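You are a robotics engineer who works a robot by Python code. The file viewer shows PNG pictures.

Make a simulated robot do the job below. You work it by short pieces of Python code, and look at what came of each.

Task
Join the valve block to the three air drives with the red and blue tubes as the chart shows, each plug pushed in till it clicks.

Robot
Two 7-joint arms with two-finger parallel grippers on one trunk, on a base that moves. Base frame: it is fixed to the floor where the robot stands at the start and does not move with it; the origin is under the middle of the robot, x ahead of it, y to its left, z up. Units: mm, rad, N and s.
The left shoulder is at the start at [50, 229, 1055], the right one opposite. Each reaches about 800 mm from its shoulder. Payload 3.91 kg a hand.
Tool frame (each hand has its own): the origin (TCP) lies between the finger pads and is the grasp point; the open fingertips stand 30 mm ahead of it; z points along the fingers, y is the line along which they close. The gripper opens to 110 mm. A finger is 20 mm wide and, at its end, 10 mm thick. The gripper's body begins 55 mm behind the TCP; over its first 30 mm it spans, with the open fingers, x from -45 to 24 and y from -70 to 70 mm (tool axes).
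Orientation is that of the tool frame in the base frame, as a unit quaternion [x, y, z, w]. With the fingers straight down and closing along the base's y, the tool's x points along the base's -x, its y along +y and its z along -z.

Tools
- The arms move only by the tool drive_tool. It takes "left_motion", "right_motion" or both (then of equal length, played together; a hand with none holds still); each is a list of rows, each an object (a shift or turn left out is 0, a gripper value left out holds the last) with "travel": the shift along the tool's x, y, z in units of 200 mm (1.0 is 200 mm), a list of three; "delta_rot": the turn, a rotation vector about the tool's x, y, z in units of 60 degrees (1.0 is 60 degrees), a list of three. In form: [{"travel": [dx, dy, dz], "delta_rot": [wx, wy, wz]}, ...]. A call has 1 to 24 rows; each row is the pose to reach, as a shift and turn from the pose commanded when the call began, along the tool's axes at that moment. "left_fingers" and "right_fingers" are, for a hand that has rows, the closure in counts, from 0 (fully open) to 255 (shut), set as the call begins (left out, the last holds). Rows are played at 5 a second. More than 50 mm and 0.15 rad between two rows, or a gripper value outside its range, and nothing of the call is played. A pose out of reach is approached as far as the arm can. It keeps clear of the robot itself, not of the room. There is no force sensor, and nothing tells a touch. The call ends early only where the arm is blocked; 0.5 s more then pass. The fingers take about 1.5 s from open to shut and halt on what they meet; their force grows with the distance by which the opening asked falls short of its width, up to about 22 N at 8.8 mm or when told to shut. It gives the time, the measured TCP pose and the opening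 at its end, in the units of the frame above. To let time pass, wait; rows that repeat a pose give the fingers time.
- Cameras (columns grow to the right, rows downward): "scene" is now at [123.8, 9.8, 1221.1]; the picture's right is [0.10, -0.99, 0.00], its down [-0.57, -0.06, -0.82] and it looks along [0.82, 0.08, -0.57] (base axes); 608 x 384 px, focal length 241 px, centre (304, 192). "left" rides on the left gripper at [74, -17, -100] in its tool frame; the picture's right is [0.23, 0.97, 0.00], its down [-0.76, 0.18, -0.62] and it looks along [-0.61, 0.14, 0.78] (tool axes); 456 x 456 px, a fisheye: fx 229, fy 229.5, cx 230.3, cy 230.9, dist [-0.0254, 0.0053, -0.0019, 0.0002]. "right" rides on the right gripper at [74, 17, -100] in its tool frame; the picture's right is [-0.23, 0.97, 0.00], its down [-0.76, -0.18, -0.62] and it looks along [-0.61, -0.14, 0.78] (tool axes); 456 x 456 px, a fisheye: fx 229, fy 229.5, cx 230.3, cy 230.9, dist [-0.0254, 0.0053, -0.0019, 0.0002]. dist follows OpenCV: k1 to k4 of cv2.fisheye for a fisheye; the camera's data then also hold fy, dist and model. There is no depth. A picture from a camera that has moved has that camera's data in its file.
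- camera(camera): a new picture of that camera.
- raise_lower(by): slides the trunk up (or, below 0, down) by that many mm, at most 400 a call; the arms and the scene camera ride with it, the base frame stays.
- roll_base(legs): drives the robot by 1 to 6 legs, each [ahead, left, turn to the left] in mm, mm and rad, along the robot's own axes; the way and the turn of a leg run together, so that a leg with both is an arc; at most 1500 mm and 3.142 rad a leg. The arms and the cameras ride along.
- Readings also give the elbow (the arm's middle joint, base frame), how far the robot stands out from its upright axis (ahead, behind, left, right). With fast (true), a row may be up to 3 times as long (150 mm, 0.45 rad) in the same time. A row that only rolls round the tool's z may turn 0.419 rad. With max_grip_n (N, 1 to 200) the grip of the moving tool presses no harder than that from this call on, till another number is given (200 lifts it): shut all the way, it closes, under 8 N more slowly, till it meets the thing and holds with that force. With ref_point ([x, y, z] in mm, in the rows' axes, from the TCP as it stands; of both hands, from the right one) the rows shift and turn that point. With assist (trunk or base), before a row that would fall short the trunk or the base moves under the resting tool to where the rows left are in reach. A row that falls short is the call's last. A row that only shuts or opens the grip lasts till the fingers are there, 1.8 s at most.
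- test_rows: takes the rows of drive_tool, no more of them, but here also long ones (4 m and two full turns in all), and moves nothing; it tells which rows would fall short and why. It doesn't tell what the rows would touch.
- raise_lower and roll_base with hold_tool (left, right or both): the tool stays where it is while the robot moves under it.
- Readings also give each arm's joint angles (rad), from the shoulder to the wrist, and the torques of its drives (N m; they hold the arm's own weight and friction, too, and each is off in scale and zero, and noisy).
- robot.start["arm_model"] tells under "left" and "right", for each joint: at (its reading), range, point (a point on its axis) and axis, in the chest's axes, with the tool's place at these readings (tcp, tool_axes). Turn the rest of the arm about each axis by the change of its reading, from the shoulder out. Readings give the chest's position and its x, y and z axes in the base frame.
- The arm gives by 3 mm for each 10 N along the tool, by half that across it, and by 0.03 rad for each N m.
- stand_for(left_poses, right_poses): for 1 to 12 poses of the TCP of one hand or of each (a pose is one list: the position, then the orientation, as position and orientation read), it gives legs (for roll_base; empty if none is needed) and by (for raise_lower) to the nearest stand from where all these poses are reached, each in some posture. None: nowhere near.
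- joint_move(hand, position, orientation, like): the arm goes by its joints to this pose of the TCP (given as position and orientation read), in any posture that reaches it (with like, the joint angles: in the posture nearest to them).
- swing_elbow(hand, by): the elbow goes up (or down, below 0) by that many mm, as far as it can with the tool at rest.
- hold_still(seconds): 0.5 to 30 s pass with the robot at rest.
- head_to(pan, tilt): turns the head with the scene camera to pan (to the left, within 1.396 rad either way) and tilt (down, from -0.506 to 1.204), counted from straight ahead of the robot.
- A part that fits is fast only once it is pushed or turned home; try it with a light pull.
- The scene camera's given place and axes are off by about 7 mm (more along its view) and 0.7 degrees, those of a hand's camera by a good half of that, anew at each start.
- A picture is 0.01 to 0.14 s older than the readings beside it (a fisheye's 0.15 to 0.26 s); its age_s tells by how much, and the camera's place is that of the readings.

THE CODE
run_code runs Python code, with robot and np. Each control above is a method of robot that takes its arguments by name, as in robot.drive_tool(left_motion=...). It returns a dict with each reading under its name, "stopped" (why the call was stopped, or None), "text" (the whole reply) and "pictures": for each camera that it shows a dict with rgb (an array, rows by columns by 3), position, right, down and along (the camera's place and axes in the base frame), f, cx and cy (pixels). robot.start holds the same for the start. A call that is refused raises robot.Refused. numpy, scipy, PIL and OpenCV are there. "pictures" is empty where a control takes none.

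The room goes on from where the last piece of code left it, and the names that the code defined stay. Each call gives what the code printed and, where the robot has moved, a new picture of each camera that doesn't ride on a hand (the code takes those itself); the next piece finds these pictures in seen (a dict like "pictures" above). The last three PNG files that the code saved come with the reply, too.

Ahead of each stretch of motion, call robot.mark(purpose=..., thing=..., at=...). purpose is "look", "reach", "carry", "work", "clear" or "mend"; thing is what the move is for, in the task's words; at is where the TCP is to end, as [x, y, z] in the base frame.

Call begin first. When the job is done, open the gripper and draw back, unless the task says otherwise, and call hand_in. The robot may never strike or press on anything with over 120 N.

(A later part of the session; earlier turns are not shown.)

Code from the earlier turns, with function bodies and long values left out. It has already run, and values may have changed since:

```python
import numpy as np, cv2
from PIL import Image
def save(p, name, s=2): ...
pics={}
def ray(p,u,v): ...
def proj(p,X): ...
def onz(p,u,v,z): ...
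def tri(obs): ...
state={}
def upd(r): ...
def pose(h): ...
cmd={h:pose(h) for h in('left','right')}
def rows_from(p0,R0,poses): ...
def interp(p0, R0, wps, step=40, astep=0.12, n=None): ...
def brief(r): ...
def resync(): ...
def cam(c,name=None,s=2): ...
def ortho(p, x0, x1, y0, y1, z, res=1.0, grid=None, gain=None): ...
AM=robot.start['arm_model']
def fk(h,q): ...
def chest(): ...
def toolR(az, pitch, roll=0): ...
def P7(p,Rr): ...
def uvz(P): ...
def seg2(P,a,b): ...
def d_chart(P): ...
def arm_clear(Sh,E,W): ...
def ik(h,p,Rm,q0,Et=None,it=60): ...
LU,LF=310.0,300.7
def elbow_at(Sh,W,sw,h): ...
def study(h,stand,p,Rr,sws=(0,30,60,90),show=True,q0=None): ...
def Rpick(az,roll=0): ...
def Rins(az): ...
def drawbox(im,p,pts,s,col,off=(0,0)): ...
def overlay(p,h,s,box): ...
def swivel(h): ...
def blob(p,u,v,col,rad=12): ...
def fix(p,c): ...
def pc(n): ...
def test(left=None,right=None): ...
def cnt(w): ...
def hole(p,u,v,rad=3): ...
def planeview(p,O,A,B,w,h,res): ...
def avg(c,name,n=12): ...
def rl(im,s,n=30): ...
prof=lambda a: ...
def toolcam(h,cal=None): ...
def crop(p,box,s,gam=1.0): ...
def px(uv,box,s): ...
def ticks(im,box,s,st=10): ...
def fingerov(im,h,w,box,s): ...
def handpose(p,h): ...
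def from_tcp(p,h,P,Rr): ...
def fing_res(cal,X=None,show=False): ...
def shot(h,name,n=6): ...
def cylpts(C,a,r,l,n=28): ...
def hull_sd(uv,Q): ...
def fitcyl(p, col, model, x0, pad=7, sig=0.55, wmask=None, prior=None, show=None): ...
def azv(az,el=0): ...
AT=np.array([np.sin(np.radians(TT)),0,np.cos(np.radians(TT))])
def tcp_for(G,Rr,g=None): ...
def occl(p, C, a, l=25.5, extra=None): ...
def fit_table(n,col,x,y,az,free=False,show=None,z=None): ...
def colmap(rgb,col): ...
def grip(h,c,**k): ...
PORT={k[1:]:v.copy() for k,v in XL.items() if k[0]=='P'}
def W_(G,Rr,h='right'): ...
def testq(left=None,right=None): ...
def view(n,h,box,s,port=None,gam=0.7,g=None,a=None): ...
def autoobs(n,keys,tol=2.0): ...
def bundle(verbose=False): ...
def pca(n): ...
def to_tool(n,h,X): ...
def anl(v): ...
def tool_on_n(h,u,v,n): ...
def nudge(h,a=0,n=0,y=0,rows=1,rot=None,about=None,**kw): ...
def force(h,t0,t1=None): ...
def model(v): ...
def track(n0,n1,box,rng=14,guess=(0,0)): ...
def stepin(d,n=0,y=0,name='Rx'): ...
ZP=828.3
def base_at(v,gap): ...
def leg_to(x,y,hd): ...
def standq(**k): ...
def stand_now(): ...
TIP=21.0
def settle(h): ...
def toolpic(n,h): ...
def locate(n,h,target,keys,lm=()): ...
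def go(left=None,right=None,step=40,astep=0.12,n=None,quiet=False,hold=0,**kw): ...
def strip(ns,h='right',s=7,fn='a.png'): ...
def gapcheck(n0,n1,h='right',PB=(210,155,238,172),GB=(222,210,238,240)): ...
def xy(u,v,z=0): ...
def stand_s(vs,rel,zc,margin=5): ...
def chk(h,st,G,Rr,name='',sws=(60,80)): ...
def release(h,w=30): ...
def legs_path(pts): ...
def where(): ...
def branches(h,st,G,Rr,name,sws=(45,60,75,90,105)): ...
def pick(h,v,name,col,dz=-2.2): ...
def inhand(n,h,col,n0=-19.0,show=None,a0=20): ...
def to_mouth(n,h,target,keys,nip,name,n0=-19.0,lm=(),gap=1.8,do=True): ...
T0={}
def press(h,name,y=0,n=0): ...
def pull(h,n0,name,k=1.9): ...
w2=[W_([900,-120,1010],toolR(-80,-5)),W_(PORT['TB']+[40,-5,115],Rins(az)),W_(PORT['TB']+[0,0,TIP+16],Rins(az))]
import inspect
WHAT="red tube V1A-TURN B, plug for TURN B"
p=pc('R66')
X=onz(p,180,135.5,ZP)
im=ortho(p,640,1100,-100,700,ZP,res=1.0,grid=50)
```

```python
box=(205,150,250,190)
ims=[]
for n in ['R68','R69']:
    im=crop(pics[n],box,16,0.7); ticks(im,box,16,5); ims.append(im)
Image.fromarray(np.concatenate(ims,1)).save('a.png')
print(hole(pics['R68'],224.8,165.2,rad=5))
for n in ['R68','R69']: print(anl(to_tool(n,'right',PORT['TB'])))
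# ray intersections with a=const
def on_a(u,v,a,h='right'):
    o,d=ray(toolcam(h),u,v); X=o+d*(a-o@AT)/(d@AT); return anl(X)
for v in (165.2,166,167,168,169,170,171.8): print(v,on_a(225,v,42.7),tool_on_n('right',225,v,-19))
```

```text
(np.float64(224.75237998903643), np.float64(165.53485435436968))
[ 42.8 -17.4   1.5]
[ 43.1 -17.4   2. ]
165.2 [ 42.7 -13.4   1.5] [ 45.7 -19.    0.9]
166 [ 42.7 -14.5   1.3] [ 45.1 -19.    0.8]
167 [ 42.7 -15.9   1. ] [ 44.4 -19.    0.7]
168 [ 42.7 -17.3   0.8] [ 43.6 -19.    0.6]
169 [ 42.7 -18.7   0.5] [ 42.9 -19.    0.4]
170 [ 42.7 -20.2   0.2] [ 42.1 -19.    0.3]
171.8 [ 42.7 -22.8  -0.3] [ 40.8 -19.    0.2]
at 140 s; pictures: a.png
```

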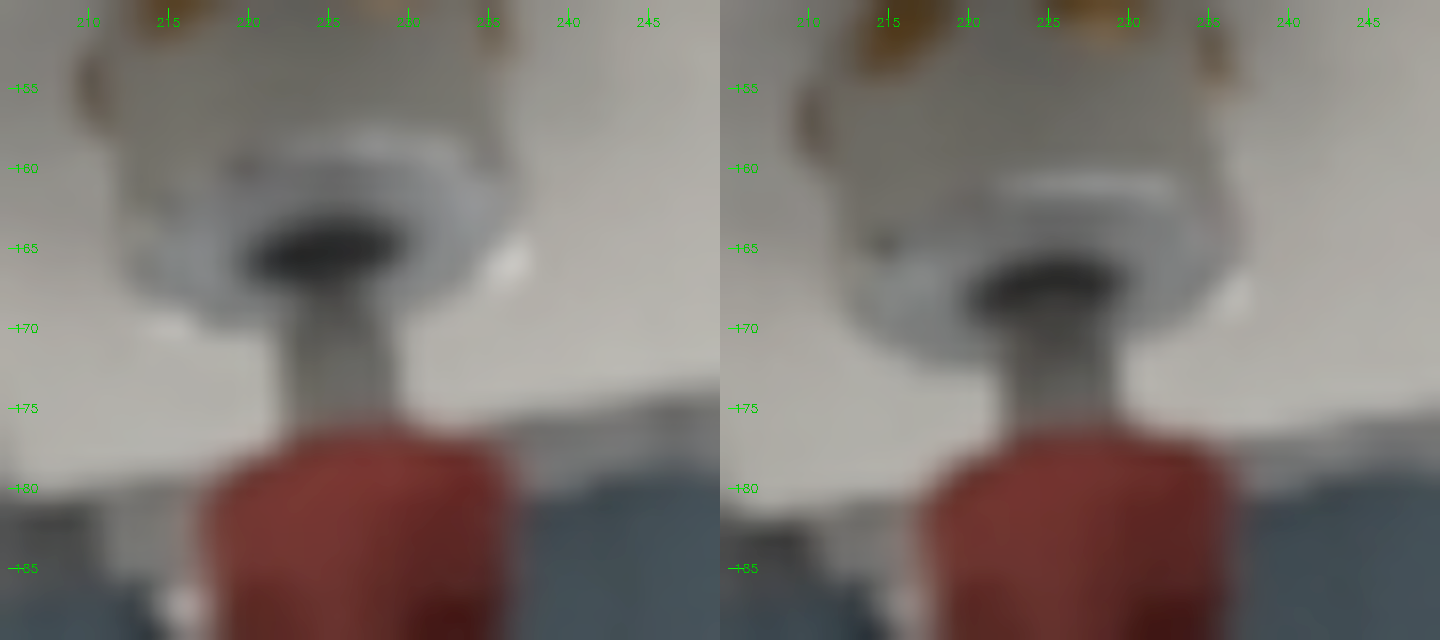

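```python
r=nudge('right',-5.5,0,0,rows=1)
print(force('right',T0['right']))
r=nudge('right',0.5,2.2,0.2,rows=1,hold=1); print(force('right',T0['right']))
shot('right','R70')
ims=[]
for n in ['R69','R70']:
    im=crop(pics[n],box,16,0.7); ticks(im,box,16,5); ims.append(im)
Image.fromarray(np.concatenate(ims,1)).save('a.png'); print(anl(to_tool('R70','right',PORT['TB'])))
```

```text
right asked a,n,y [-5.5, 0, 0] moved [-0.4 -0.4 -0.5] lag [1.1 1.6 1.5] w 12.9 tq [-1.74, -3.59, 5.92, 1.0, 0.21, -0.71, -0.07]
[ 3.2 -2.4 -1.9]
right asked a,n,y [0.5, 2.2, 0.2] moved [0.2 1.2 1.2] lag [1.4 2.6 0.5] w 13.2 tq [-1.51, -2.32, 5.58, 1.7, 0.1, -0.37, -0.13]
[ 2.2 -0.5 -0.1]
[ 43.1 -18.7   0.9]
at 141 s; pictures: scene, a.png
```

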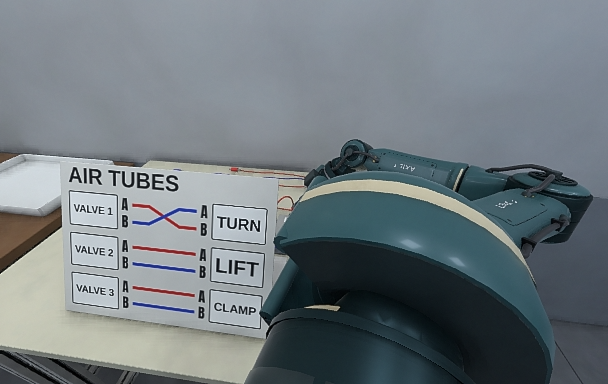

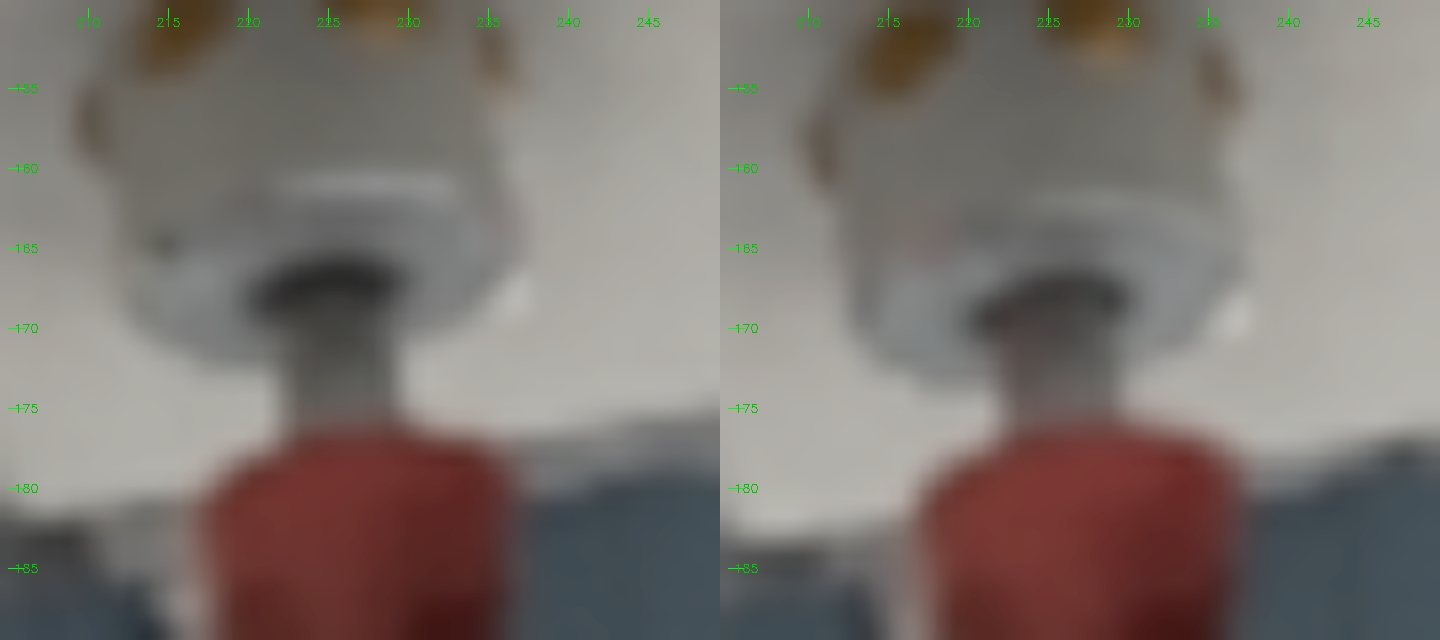

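```python
z0=pose('right')[0][2]
r=nudge('right',5,0.6,0,rows=2,hold=1); print(force('right',T0['right']),z0-pose('right')[0][2])
shot('right','R71')
ims=[]
for n in ['R70','R71']:
    im=crop(pics[n],box,16,0.7); ticks(im,box,16,5); ims.append(im)
Image.fromarray(np.concatenate(ims,1)).save('a.png'); print(anl(to_tool('R71','right',PORT['TB'])))
```

```text
right asked a,n,y [5, 0.6, 0] moved [ 2.1  1.2 -0.2] lag [4.3 2.  0.7] w 13.2 tq [-3.36, -1.31, 3.79, 0.33, -0.37, 0.55, -0.09]
[5.9 3.2 0.8] 2.1000000000000227
[ 41.2 -19.4   1.2]
at 142 s; pictures: scene, a.png
```

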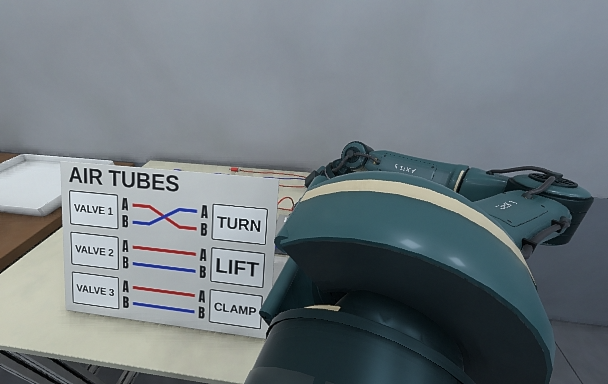

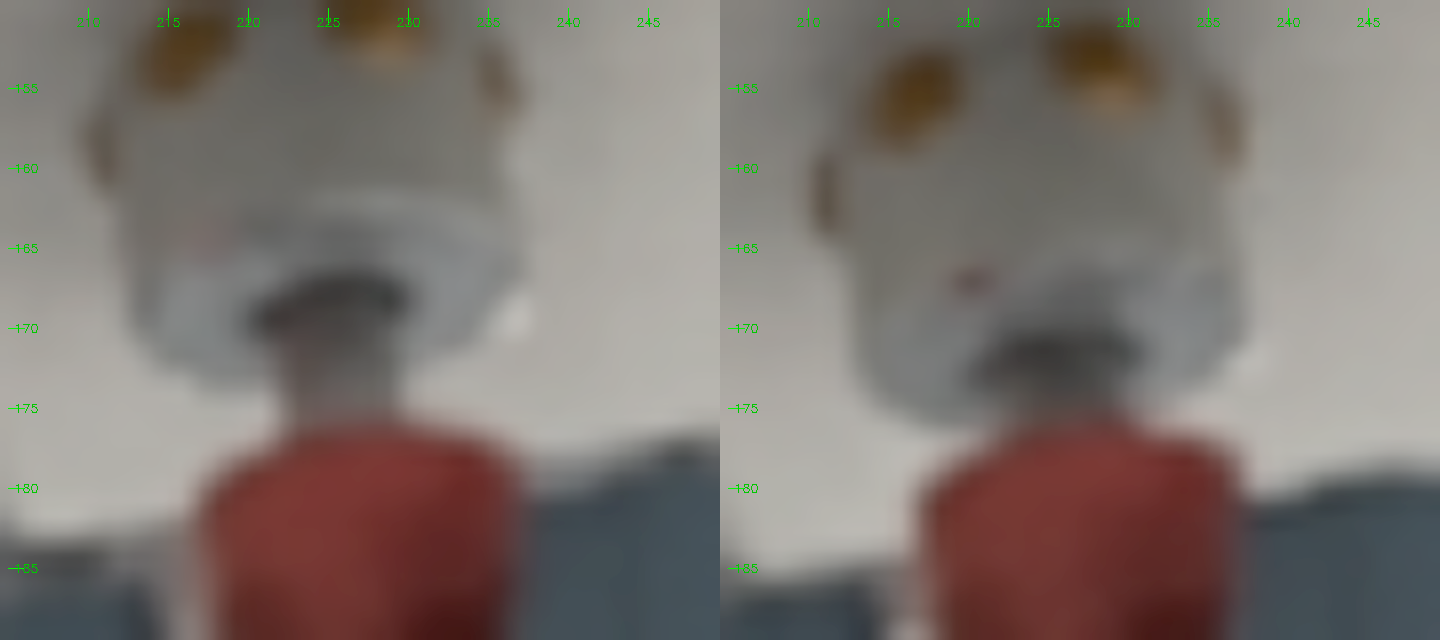

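```python
def press2(h,name,first=8.0,n=0,y=0):
    t0=T0[h]; z0=pose(h)[0][2]; F=force(h,t0)
    for i in range(4):
        d=first if i==0 else float(np.clip((16.5-F[0])/1.9,1.5,4))
        r=nudge(h,round(d,1),n if i==0 else 0,y if i==0 else 0,rows=2 if d>4 else 1,hold=1 if i==0 else 0); F=force(h,t0); dz=z0-pose(h)[0][2]; print('  F',F,'in %.1f'%dz)
        if F[0]>14.5: break
    shot(h,name); strip(['R51',name],h,9)
press2('right','R72',first=8.0,n=-0.8)
```

```text
right asked a,n,y [8.0, -0.8, 0] moved [5.4 0.8 1.4] lag [ 6.9  0.4 -0.7] w 13.2 tq [-4.37, -2.8, 1.26, 1.02, -0.42, 0.69, -0.1]
  F [14.  -2.3  1.2] in 5.4
right asked a,n,y [1.5, 0, 0] moved [ 0.1  0.1 -0.1] lag [ 8.3  0.3 -0.6] w 13.2 tq [-4.07, -1.72, 1.23, 0.07, -0.87, 0.8, -0.09]
  F [13.9  0.2  0.1] in 5.5
right asked a,n,y [1.5, 0, 0] moved [0. 0. 0.] lag [ 9.8  0.3 -0.6] w 13.2 tq [-4.25, -2.9, 0.25, -0.14, -1.05, 0.61, -0.1]
  F [18.8 -3.4 -1.5] in 5.5
at 144 s; pictures: scene, a.png
```

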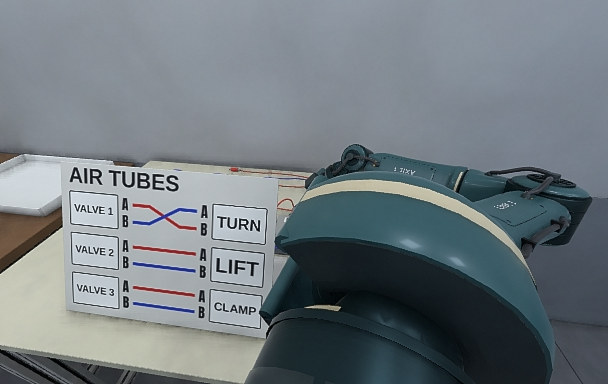

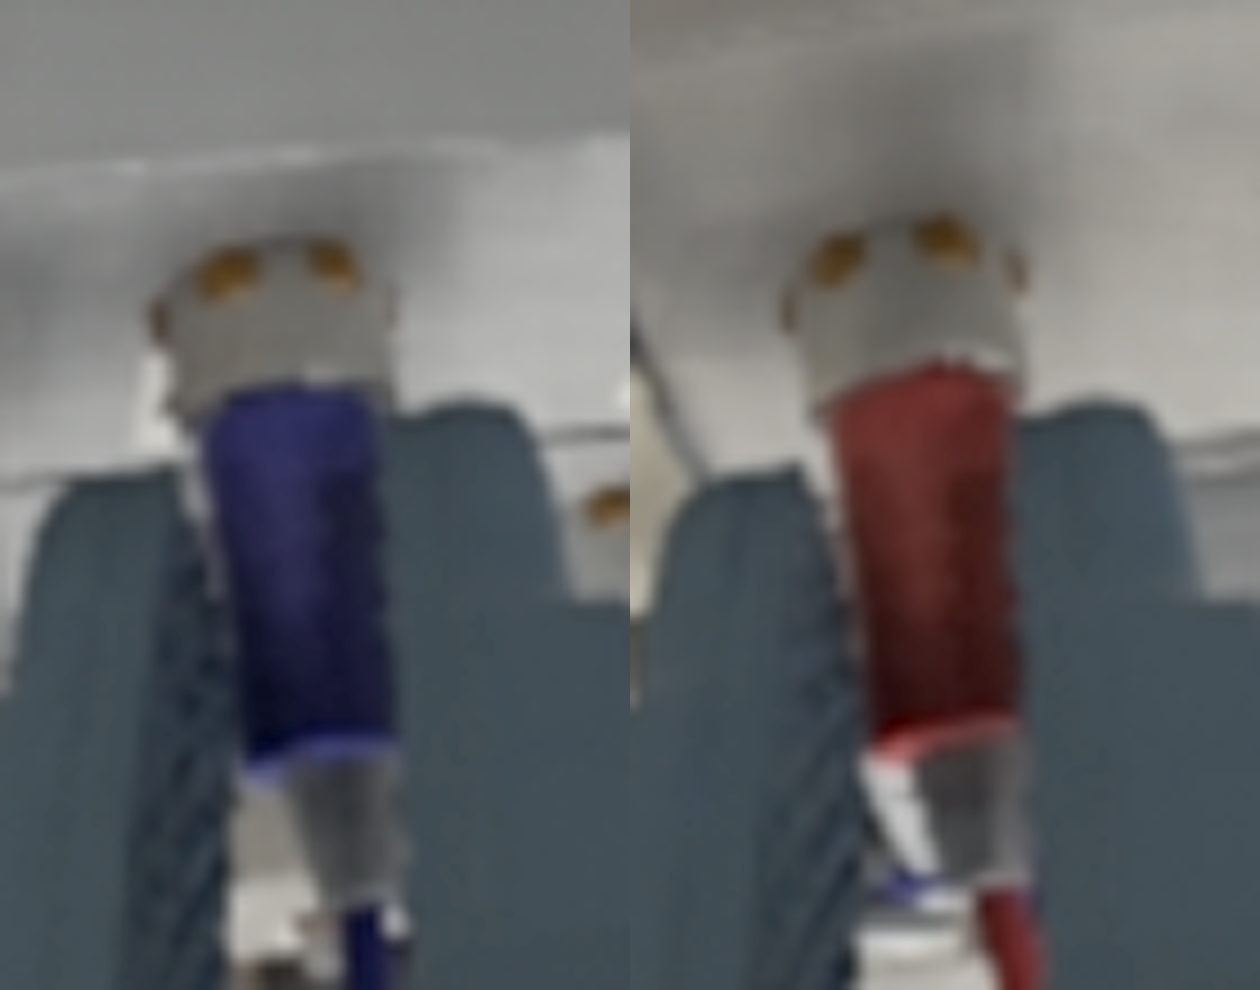

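```python
pull('right','R72','R73',k=1.85)
```

```text
right asked a,n,y [np.float64(-12.3), 0, 0] moved [ 0.  -0.  -0.4] lag [-2.5  0.4 -0.2] w 13.2 tq [-0.64, -3.0, 9.15, 1.96, 0.89, -0.89, -0.01]
  F [-7.5  1.4  0.3]
at 144 s; pictures: scene, a.png
```

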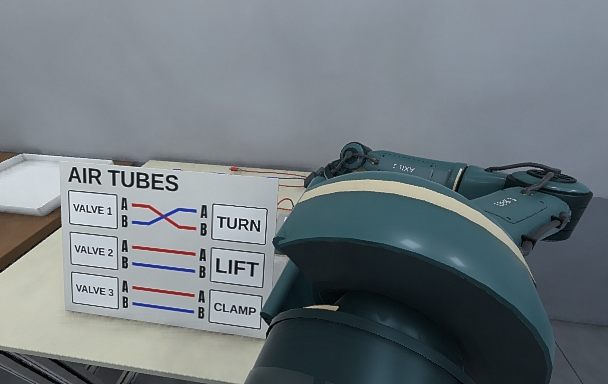

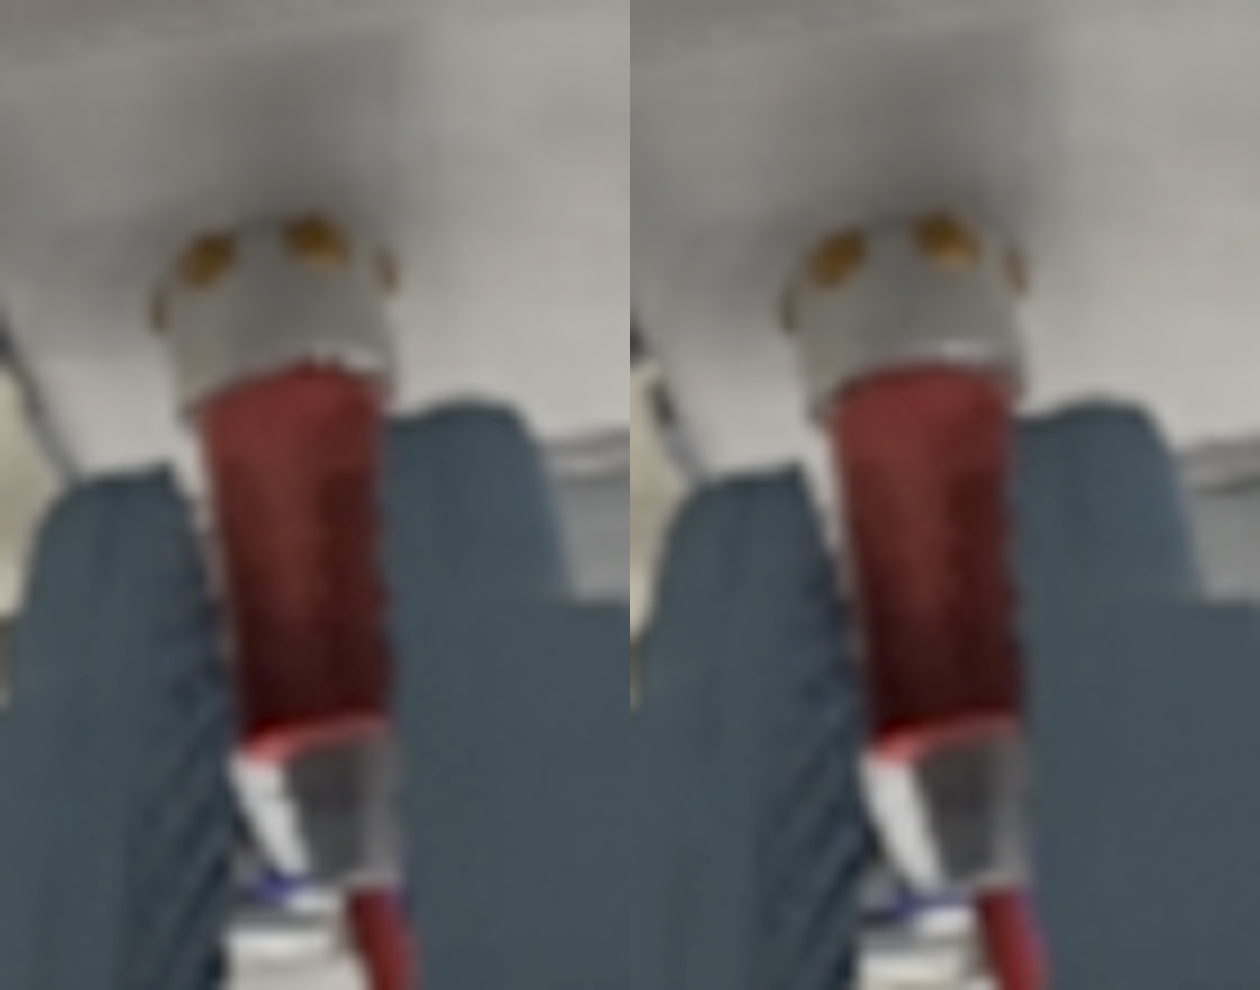

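```python
P,R0=pose('right')
wb=(P+R0.apply([0,0,-40])+[0,0,15],R0)
G=np.array([838,203,ZP])
def hover(G,az,h=70,back=15):
    Rr=Rpick(az); return (tcp_for(np.array([G[0],G[1],ZP]),Rr)+[0,0,h]-back*azv(az),Rr)
wps=[wb,(np.array([810,-5,1010.]),toolR(-70,-20)),(np.array([880,70,1010.]),toolR(0,0)),(np.array([880,140,980.]),toolR(70,20)),hover(G,112)]
print(testq(right=wps))
for n in ['R66','R67']:
    print(n,fit_table(n,'r',838,203,105))
# TURN block / disc extents
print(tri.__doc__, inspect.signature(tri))
Image.fromarray(np.concatenate([crop(pics['R66'],(180,0,280,200),4),crop(pics['R67'],(130,30,230,230),4)],1)).save('a.png')
```

```text
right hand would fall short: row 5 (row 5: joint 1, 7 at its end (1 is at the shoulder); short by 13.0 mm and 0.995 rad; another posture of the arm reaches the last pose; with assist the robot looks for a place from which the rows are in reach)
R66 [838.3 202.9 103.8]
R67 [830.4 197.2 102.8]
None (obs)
at 144 s; pictures: scene, a.png
```

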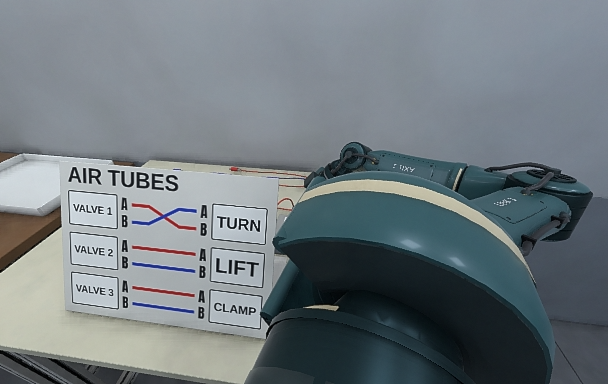

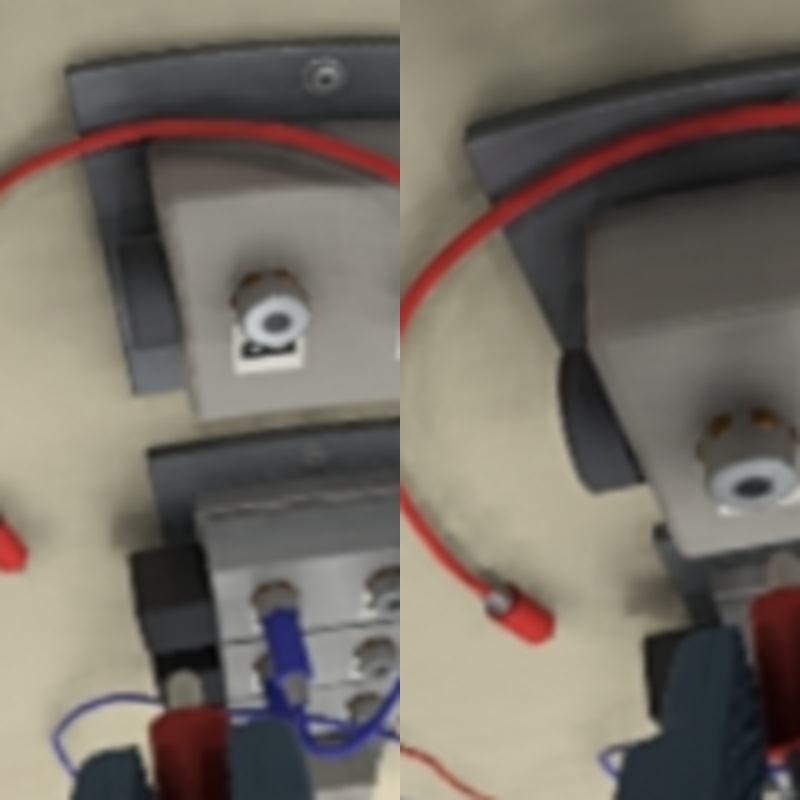

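```python
print(state['right_joint angles'], [j['range'] for j in robot.start['arm_model']['right']['joints']] if 'joints' in robot.start['arm_model']['right'] else robot.start['arm_model']['right'].keys())
st=stand_now()
q=state['right_joint angles']
for w in wps:
    o=study('right',st,w[0],w[1],sws=(30,50,70,90),q0=q); q=o[2][1]
```

```text
[1.765, 2.342, -1.906, 1.962, -1.243, 0.946, 2.246] dict_keys(['at', 'range', 'point', 'axis', 'slides', 'tcp', 'tool_axes'])
d=369
    sw30 clr 181/248 q [0.5, 2.4, -1.5, 2.0, 0.3, 0.6, 1.1]
    sw50 clr 181/248 q [0.9, 2.4, -1.6, 2.0, -0.3, 0.6, 1.6]
    sw70 clr 181/248 q [1.3, 2.4, -1.7, 2.0, -0.8, 0.8, 2.0]
    sw90 clr 181/248 q [1.7, 2.4, -1.7, 2.0, -1.1, 1.0, 2.2]
d=421
    sw30 clr 204/276 q [0.3, 2.4, -1.2, 1.8, -0.2, 0.9, 1.5]
    sw50 clr 204/276 q [0.7, 2.3, -1.2, 1.8, -0.6, 1.0, 1.8]
    sw70 clr 204/276 q [1.0, 2.3, -1.3, 1.8, -1.0, 1.2, 2.0]
    sw90 clr 202/276 q [1.5, 2.2, -1.4, 1.8, -1.2, 1.4, 2.2]
d=497
    sw30 clr 174/276 q [-0.1, 2.2, -0.7, 1.4, -0.6, 1.1, 0.7]
    sw50 clr 174/276 q [0.1, 2.1, -0.7, 1.4, -0.9, 1.2, 0.9]
    sw70 clr 168/276 q [0.5, 1.9, -0.7, 1.4, -1.2, 1.4, 1.0]
    sw90 clr 158/276 q [1.1, 1.8, -1.0, 1.4, -1.5, 1.7, 1.0]
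d=476
    sw30 clr 169/276 q [-0.2, 2.2, -0.7, 1.5, -0.4, 0.6, -0.6]
    sw50 clr 169/276 q [0.1, 2.0, -0.7, 1.5, -0.9, 0.8, -0.3]
    sw70 clr 165/276 q [0.6, 1.9, -0.8, 1.5, -1.2, 1.0, -0.1]
    sw90 clr 156/276 q [1.5, 1.8, -1.5, 1.5, -1.5, 1.2, -0.1]
d=519
    sw30 clr 135/184 q [-0.3, 1.9, -0.7, 1.2, 0.4, 0.9, -2.1]
    sw50 clr 145/184 q [0.2, 1.8, -0.9, 1.2, -0.0, 0.9, -1.8]
    sw70 clr 150/184 q [1.4, 1.7, -1.8, 1.2, -0.4, 1.0, -1.6]
    sw90 clr 150/184 q [2.3, 1.8, -2.4, 1.2, -0.8, 1.1, -1.4]
at 144 s; pictures: none, as the robot has not moved
```

```python
print(AM['right']['range'])
G=np.array([832,198,ZP])
def tq(w,h='right',n=24):
    s=interp(*cmd[h],w,n=n); t=robot.test_rows(**{h+'_motion':rows_from(*cmd[h],s)})['text']; return t
print(tq(wps))
alts={
'a':[wb,(np.array([810,-5,1010.]),toolR(-70,-20)),(np.array([900,40,1000.]),toolR(0,10)),(np.array([880,140,960.]),toolR(70,40)),hover(G,108)],
'b':[wb,(np.array([820,0,1000.]),toolR(-60,-20)),(np.array([860,100,1000.]),toolR(30,-10)),(np.array([850,150,980.]),toolR(100,10)),hover(G,108)],
'c':[wb,(np.array([830,-20,1000.]),toolR(-60,-10)),(np.array([870,40,980.]),toolR(30,20)),(np.array([860,100,950.]),toolR(90,45)),hover(G,108)],
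}
for k,w in alts.items(): print(k,tq(w))
```

```text
[[-1.15192, 2.96706], [-0.40143, 2.56563], [-2.56563, 2.56563], [0.03491, 2.51327], [-2.86234, 2.86234], [-2.00713, 2.00713], [-3.00197, 3.00197]]
right hand would fall short: row 23, 24 (row 23: joint 1, 7 at its end (1 is at the shoulder); short by 2.0 mm and 0.96 rad; another posture of the arm reaches the last pose; with assist the robot looks for a place from which the rows are in reach)
a right hand would fall short: row 24 (row 24: joint 1, 7 at its end (1 is at the shoulder); short by 2.0 mm and 0.873 rad; another posture of the arm reaches the last pose; with assist the robot looks for a place from which the rows are in reach)
b right hand would fall short: row 21, 22, 23, 24 (row 21: joint 2, 7 at its end (1 is at the shoulder); short by 2.0 mm and 1.134 rad; another posture of the arm reaches the last pose; with assist the robot looks for a place from which the rows are in reach)
c right hand would fall short: row 24 (row 24: joint 1, 7 at its end (1 is at the shoulder); short by 5.0 mm and 0.873 rad; another posture of the arm reaches the last pose; with assist the robot looks for a place from which the rows are in reach)
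at 144 s; pictures: scene
```

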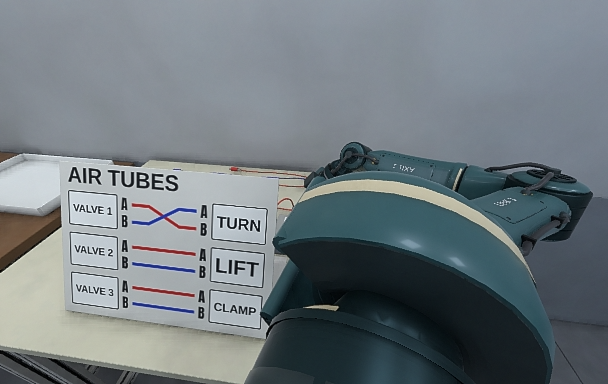

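```python
def tq(w,h='right',n=24,start=None):
    s=interp(*cmd[h],w,n=n); rows=rows_from(*cmd[h],s); prev=np.zeros(3)
    for r_ in rows:
        v=np.array(r_['delta_rot'])*np.pi/3; a=np.linalg.norm(v)
        if a>1e-6:
            v2=v*(1-2*np.pi/a)
            if np.linalg.norm(v2-prev)<np.linalg.norm(v-prev): v=v2
        prev=v; r_['delta_rot']=(v*3/np.pi).tolist()
    return robot.test_rows(**{h+'_motion':rows})['text']
print(tq(wps))
for k,w in alts.items(): print(k,tq(w+[(tcp_for(G,Rpick(108)),Rpick(108))]))
```

```text
every row is in reach
a every row is in reach
b every row is in reach
c every row is in reach
at 144 s; pictures: scene
```

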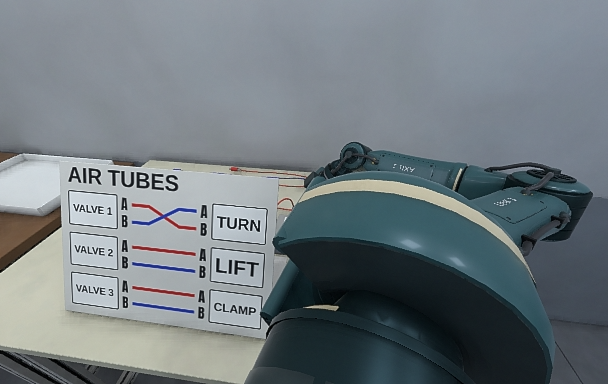

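```python
robot.mark(purpose="clear",thing=WHAT,at=wb[0].tolist())
wb=release('right',26)
WHAT="red tube V1A-TURN B, plug for valve 1 A"
hv=hover(G,108)
robot.mark(purpose="reach",thing=WHAT,at=tcp_for(G,Rpick(108)).tolist())
r=go(right=[wb,(np.array([815,-5,1010.]),toolR(-65,-20)),(np.array([885,60,1005.]),toolR(0,5)),(np.array([875,135,970.]),toolR(70,32)),hv],astep=0.13,hold=1,right_fingers=cnt(26))
print(swivel('right'))
shot('right','R74'); save(pics['R74'],'a.png')
```

```text
right asked a,n,y [3.0, 0, 0] moved [-1.4 -0.  -0.5] lag [1.9 0.4 0.3] w 26.3 tq [-1.49, -2.8, 6.31, 1.67, 0.35, -0.43, -0.06]
left [ -69.9  266.9 1129.9] [0.977, -0.211, -0.003, -0.002] w 110.1 elbow [-308.8, 103.5, 1244.0] q [2.59, 1.236, -2.093, 2.126, -1.075, 1.798, -0.965]
right [841.9 164.7 917.8] [0.531, 0.735, 0.245, -0.341] w 26.3 elbow [704.0, -191.3, 1126.9] q [1.773, 1.803, -2.059, 1.349, -0.653, 0.901, -1.384]
t 151.9 base [175.9, -101.1, 1.402] chest [180.1, -103.7, 1146.5] stopped None
right swivel 78 d 500 clear 158/184
at 152 s; pictures: scene, a.png
```

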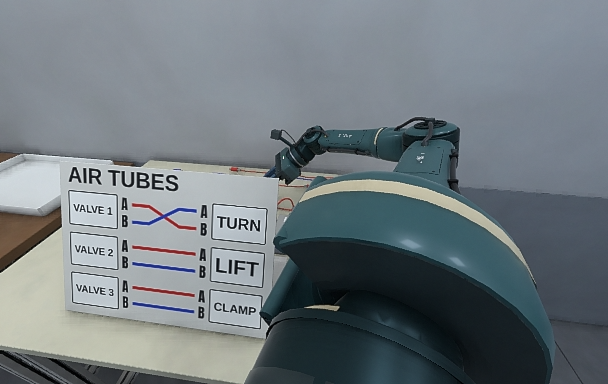

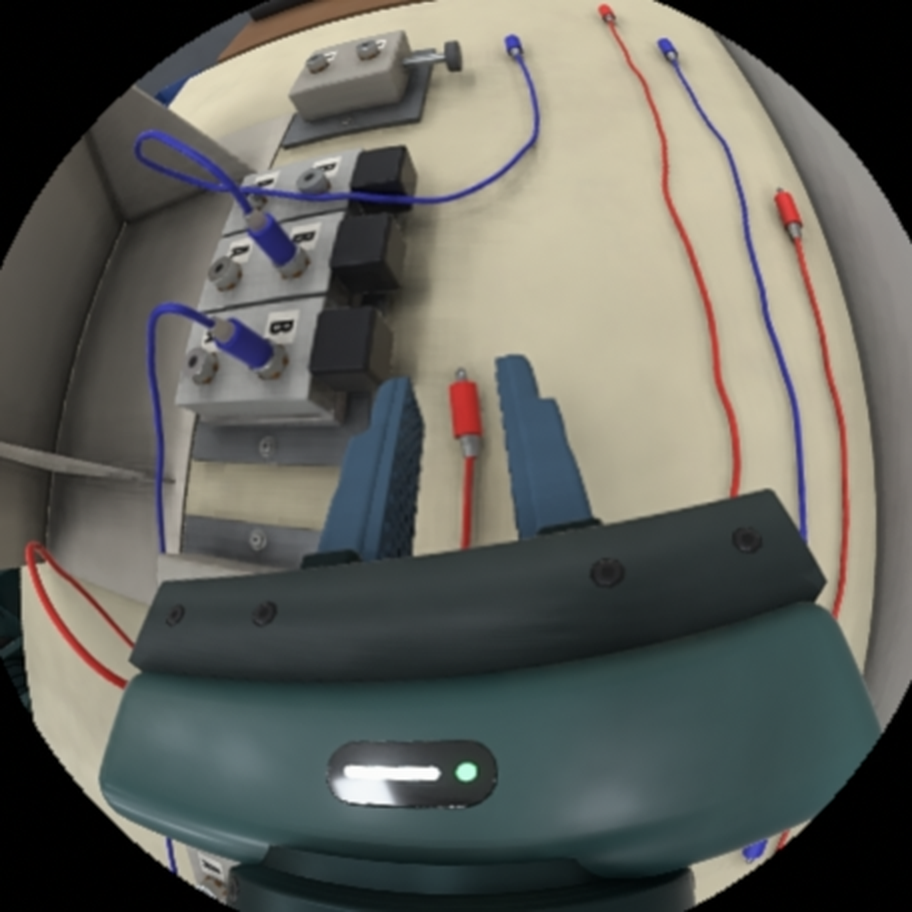

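```python
p=pc('R74')
X=onz(p,232,204,ZP); print(X)
v=fit_table('R74','r',X[0],X[1],104); print(v)
X=onz(p,257,22.5,ZP); print(X); print('b1L',fit_table('R74','b',X[0],X[1],98))
Image.fromarray(view('R74','right',(55,50,235,215),6,['1A','1B','2A','3A'])).save('a.png')
```

```text
[822.8 200.9 828.3]
[823.1 200.4 106.1]
[809.3 547.1 828.3]
b1L [807.7 548.4 101.1]
at 152 s; pictures: a.png
```

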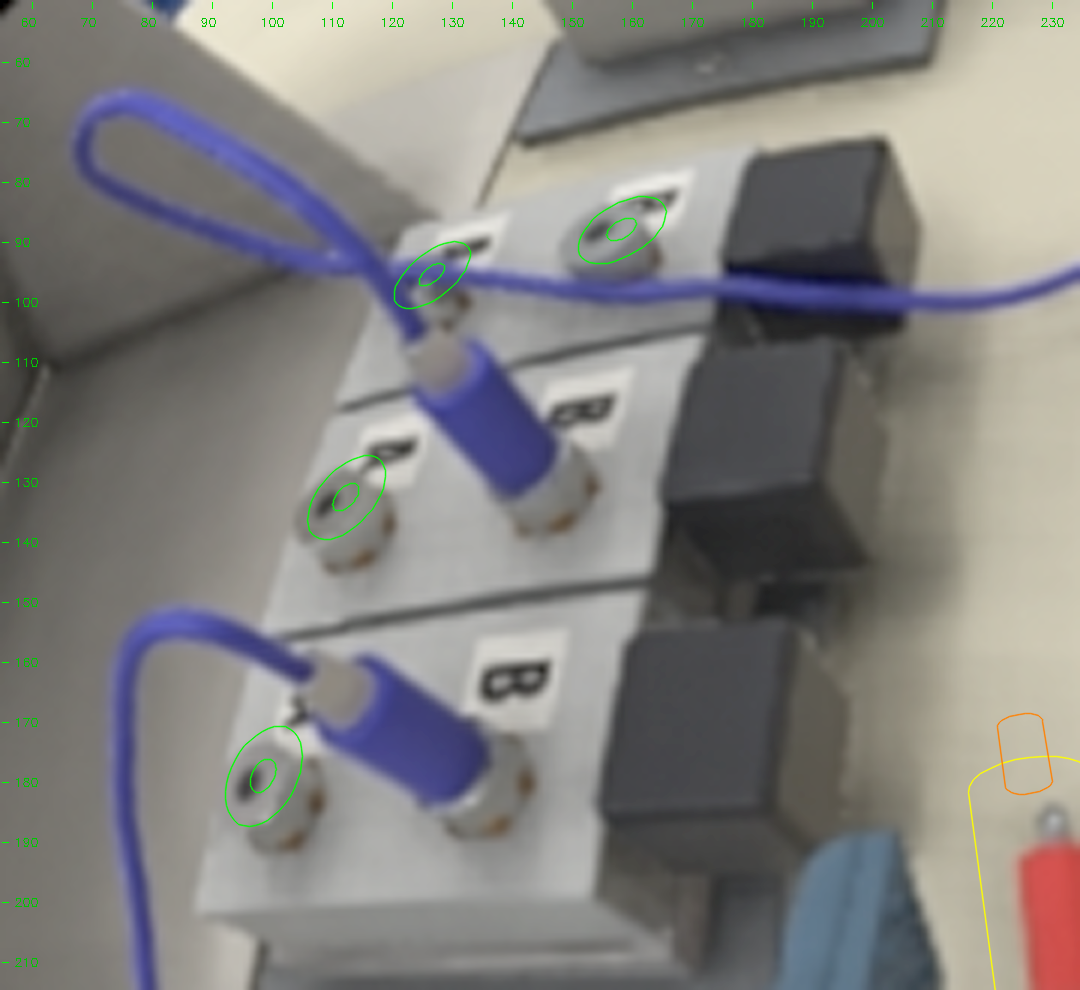

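```python
for z in (845,855,865):
    print(z,'disc',onz(pc('R66'),210.8,68,z),onz(pc('R67'),170.5,127,z),'sol',onz(p,182.5,185,z),onz(p,186,154,z))
print('block top corners',[onz(pc('R66'),*uv,865).round(0) for uv in ((223,50),(229,104))],[onz(pc('R67'),*uv,865).round(0) for uv in ((178,115),(200,169))])
for az in (106,112,118):
    Rr=Rpick(az); T=tcp_for([823,200.4,ZP-2.2],Rr)
    print(az,[ (T+Rr.apply([x,y,z])).round(0).tolist() for x in(-45,24) for y in (-70,) for z in (-55,-85)], [(T+Rr.apply([x,-34,z])).round(0).tolist() for x in(-10,10) for z in (0,)])
Image.fromarray(np.concatenate([crop(pics['S16'],(280,80,400,190),6,0.7),crop(seen['scene'],(250,100,370,210),6,0.7)],1)).save('a.png')
```

```text
845 disc [783.7  66.9 845. ] [785.1  63.1 845. ] sol [775.1 209.8 845. ] [770.4 243.7 845. ]
855 disc [784.3  59.4 855. ] [782.7  51.2 855. ] sol [779.9 206.3 855. ] [775.4 238.5 855. ]
865 disc [784.8  52.  865. ] [780.2  39.2 865. ] sol [784.7 202.9 865. ] [780.5 233.2 865. ]
block top corners [array([773.,  31., 865.]), array([768., 107., 865.])] [array([773.,  28., 865.]), array([768., 106., 865.])]
106 [[781.0, 93.0, 847.0], [787.0, 70.0, 867.0], [769.0, 135.0, 900.0], [775.0, 113.0, 920.0]] [[798.0, 165.0, 839.0], [794.0, 177.0, 854.0]]
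112 [[793.0, 89.0, 847.0], [801.0, 67.0, 867.0], [776.0, 130.0, 900.0], [785.0, 109.0, 920.0]] [[802.0, 162.0, 839.0], [797.0, 174.0, 854.0]]
118 [[804.0, 86.0, 847.0], [815.0, 66.0, 867.0], [784.0, 125.0, 900.0], [794.0, 105.0, 920.0]] [[806.0, 160.0, 839.0], [800.0, 172.0, 854.0]]
at 152 s; pictures: a.png
```

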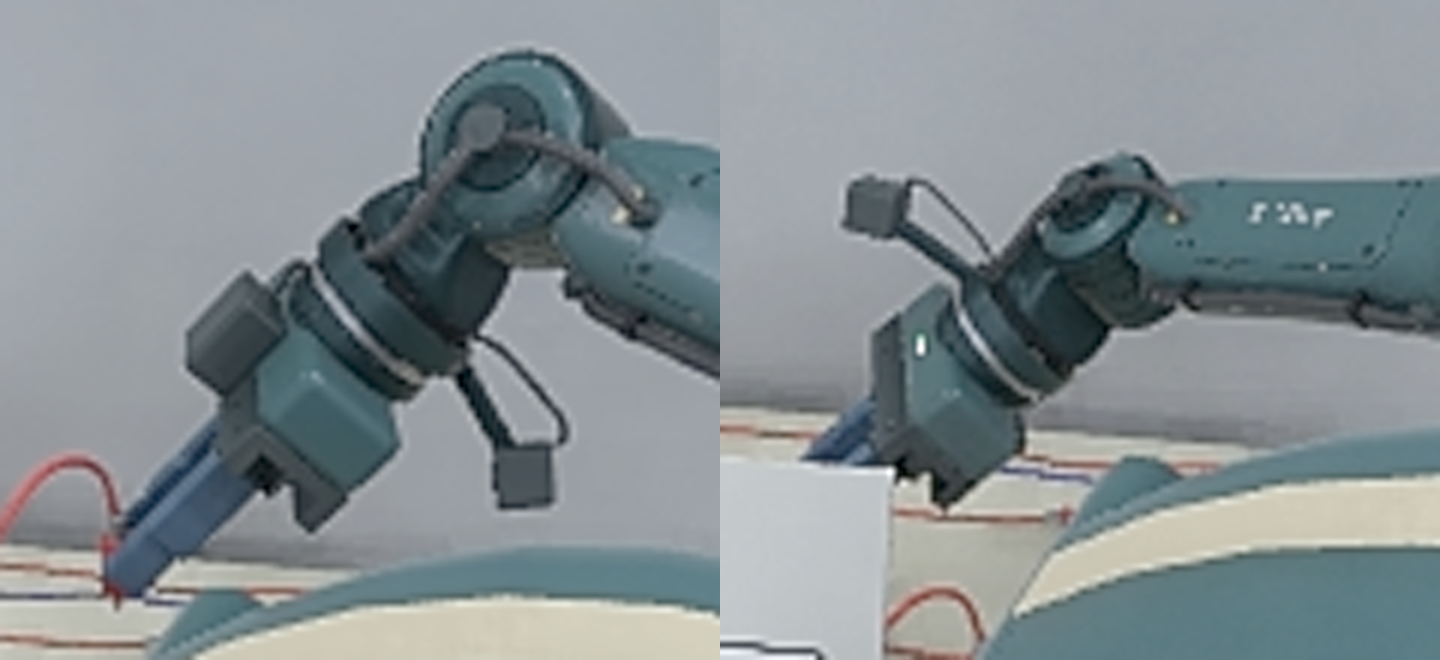

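```python
tip=pick('right',[823.1,200.4,111],'R75','r')
```

```text
lag [-0.6  1.3 -0.2] right swivel 59 d 522 clear 133/111 [1.798, 1.625, -2.438, 1.225, -0.188, 0.789, -1.787]
right width 13.1 [831.0, 179.2, 846.7] None
in hand a,y [21.2 -0.2] tip [ 42.2 -19.   -0.2]
at 154 s; pictures: scene, a.png
```

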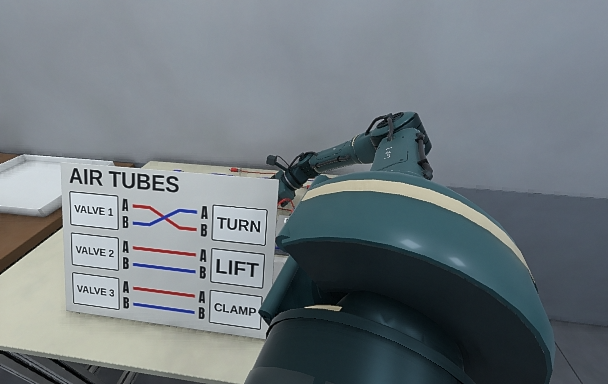

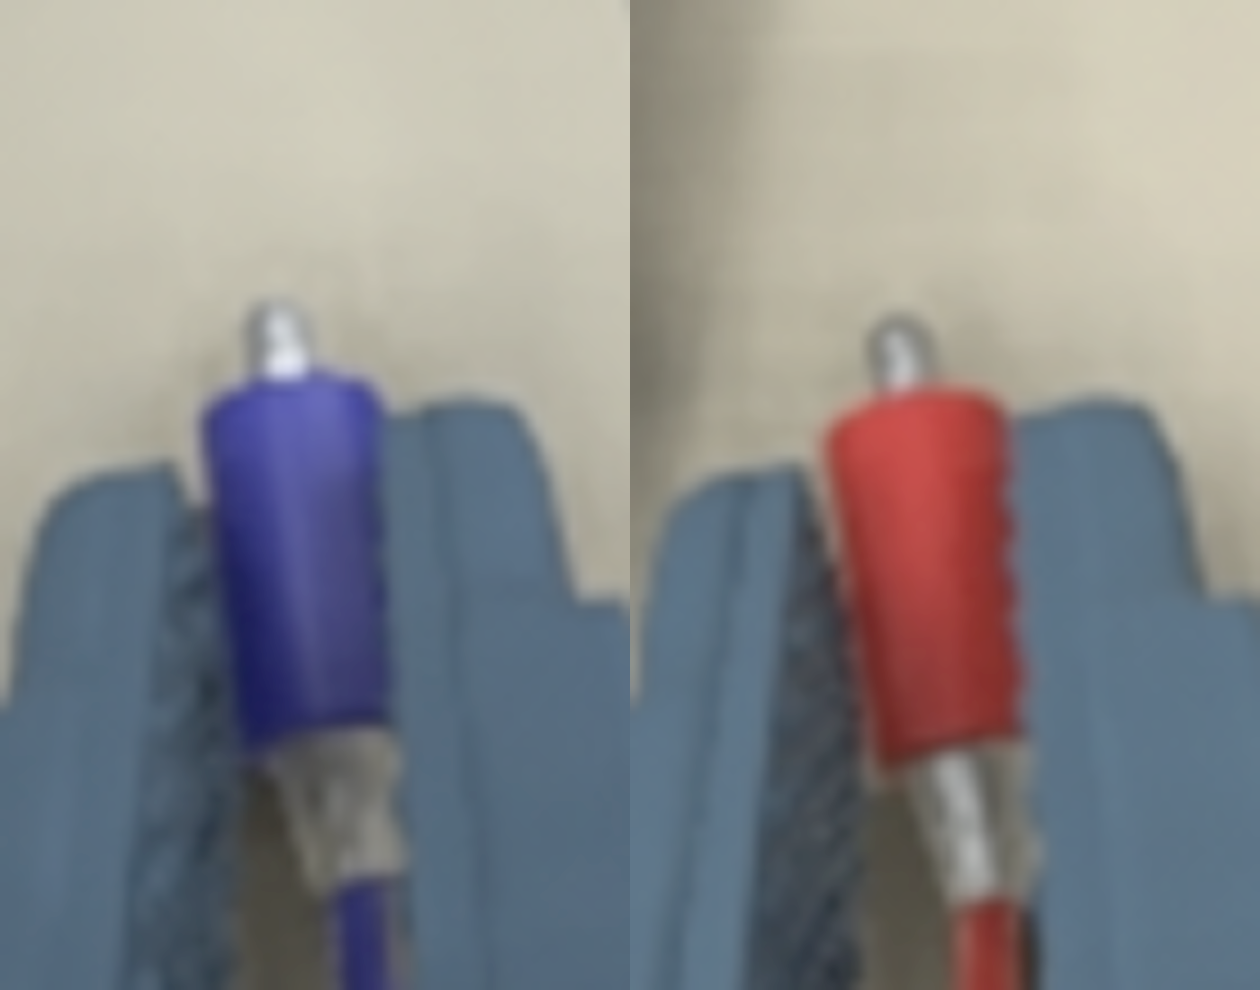

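```python
print(LU,LF)
resync(); P,R0=cmd['right']
st=stand_now()
for az in (-40,-25,-10):
    w=[(P+[0,0,40],R0),W_([835,190,1040],toolR(90,25)),W_([790,250,1060],toolR(30,-15)),W_(PORT['1A']+[25,0,115],Rins(az)),W_(PORT['1A']+[0,0,TIP+16],Rins(az)),W_(PORT['1A']+[0,0,TIP-20],Rins(az))]
    print(az,tq(w)); study('right',st,*w[-1],sws=(40,60,80,100),q0=[1.5,1.8,-1.5,1.2,-1.2,1.4,1.0])
```

```text
310.0 300.7
-40 every row is in reach
d=502
    sw40 clr 85/188 q [-0.9, 2.1, 0.2, 1.3, -0.0, 0.8, 1.3]
    sw60 clr 78/188 q [2.0, 1.2, -2.5, 1.3, -0.5, 0.9, 1.6]
    sw80 clr 72/188 q [1.3, 1.4, -1.6, 1.3, -0.9, 1.0, 1.8]
    sw100 clr 61/188 q [3.0, 1.9, -2.6, 1.5, -1.3, 1.3, 2.0] ERR 195/72
-25 every row is in reach
d=537
    sw40 clr 69/188 q [2.1, 1.0, -2.6, 1.2, -0.1, 1.1, 1.2] ERR 140/19
    sw60 clr 59/188 q [1.8, 1.2, -2.3, 1.1, -0.5, 1.2, 1.4]
    sw80 clr 50/188 q [1.3, 1.2, -1.6, 1.1, -0.8, 1.3, 1.5]
    sw100 clr 44/188 q [0.9, 1.2, -0.9, 1.1, -1.1, 1.4, 1.6]
-10 every row is in reach
d=568
    sw40 clr 41/188 q [1.8, 0.9, -2.6, 0.9, -0.1, 1.4, 1.0] ERR 36/2
    sw60 clr 28/188 q [1.6, 1.0, -2.2, 0.9, -0.5, 1.4, 1.1]
    sw80 clr 16/188 q [1.4, 1.1, -1.6, 0.9, -0.8, 1.5, 1.3]
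    sw100 clr 6/188 q [1.1, 1.0, -1.1, 0.9, -1.1, 1.6, 1.4]
at 154 s; pictures: scene
```

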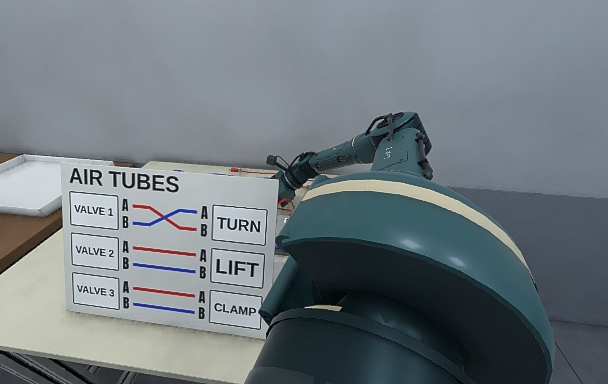

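```python
for w_ in [W_([835,190,1040],toolR(90,25)),W_([790,250,1060],toolR(30,-15)),W_([800,230,1050],toolR(10,-15)),W_(PORT['1A']+[25,0,115],Rins(-42))]:
    study('right',st,*w_,sws=(50,70,90,110),q0=[1.5,1.8,-1.5,1.2,-1.2,1.4,0.0])
```

```text
d=472
    sw50 clr 184/281 q [0.1, 2.2, -0.6, 1.5, -0.6, 0.9, -0.7]
    sw70 clr 175/281 q [0.4, 2.0, -0.5, 1.5, -1.0, 1.1, -0.5]
    sw90 clr 161/281 q [0.8, 1.8, -0.7, 1.5, -1.3, 1.3, -0.4]
    sw110 clr 139/260 q [2.3, 1.7, -1.9, 1.5, -1.5, 1.5, -0.3]
d=578
    sw50 clr 113/281 q [-0.8, 2.3, 0.4, 0.8, -0.7, 1.7, 0.5]
    sw70 clr 95/281 q [2.2, 1.0, -2.3, 0.8, -1.0, 1.8, 0.6]
    sw90 clr 74/281 q [2.0, 1.0, -1.8, 0.8, -1.3, 2.0, 0.7]
    sw110 clr 48/281 q [1.7, 1.0, -1.3, 0.8, -1.6, 2.0, 0.7] ERR 29/1
d=565
    sw50 clr 124/281 q [-0.7, 2.2, 0.2, 0.9, -0.7, 1.6, 0.8]
    sw70 clr 108/281 q [-0.8, 2.1, 0.6, 0.9, -1.0, 1.8, 0.9]
    sw90 clr 86/281 q [2.0, 1.2, -1.9, 0.9, -1.3, 1.9, 1.0]
    sw110 clr 60/281 q [1.6, 1.2, -1.2, 0.9, -1.6, 2.0, 1.0] ERR 11/1
d=506
    sw50 clr 128/281 q [-0.6, 2.1, 0.1, 1.3, -0.2, 1.0, 1.6]
    sw70 clr 113/281 q [2.4, 1.3, -2.6, 1.3, -0.6, 1.1, 1.8] ERR 51/3
    sw90 clr 94/281 q [1.6, 1.4, -1.6, 1.3, -0.9, 1.3, 2.0]
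    sw110 clr 72/226 q [0.8, 1.3, -0.5, 1.3, -1.2, 1.5, 2.1]
at 154 s; pictures: none, as the robot has not moved
```

```python
az=-42
wA=[(P+[0,0,40],R0),W_([835,180,1020],toolR(85,25)),W_([810,215,1055],toolR(25,-10))]
wB=[W_(PORT['1A']+[30,-10,125],Rins(az))]
wC=[W_(PORT['1A']+[0,0,TIP+16],Rins(az))]
robot.mark(purpose="carry",thing=WHAT,at=wC[-1][0].tolist())
r=go(right=wA,hold=1); print(swivel('right'))
shot('right','R76'); shot('scene','S17'); save(pics['R76'],'a.png'); Image.fromarray(crop(pics['S17'],(200,60,400,230),5,0.8)).save('b.png')
```

```text
left [ -69.8  266.8 1130.1] [0.977, -0.211, -0.003, -0.002] w 110.1 elbow [-309.6, 101.0, 1243.3] q [2.588, 1.236, -2.093, 2.126, -1.077, 1.796, -0.965]
right [ 816.1  220.2 1082.4] [0.973, 0.214, -0.085, 0.019] w 13.1 elbow [714.8, -19.6, 1177.0] q [1.81, 1.218, -1.475, 0.997, -1.552, 2.011, 0.78]
t 157.8 base [175.9, -101.2, 1.402] chest [179.9, -103.2, 1147.2] stopped None
right swivel 105 d 555 clear 72/277
at 158 s; pictures: scene, a.png, b.png
```

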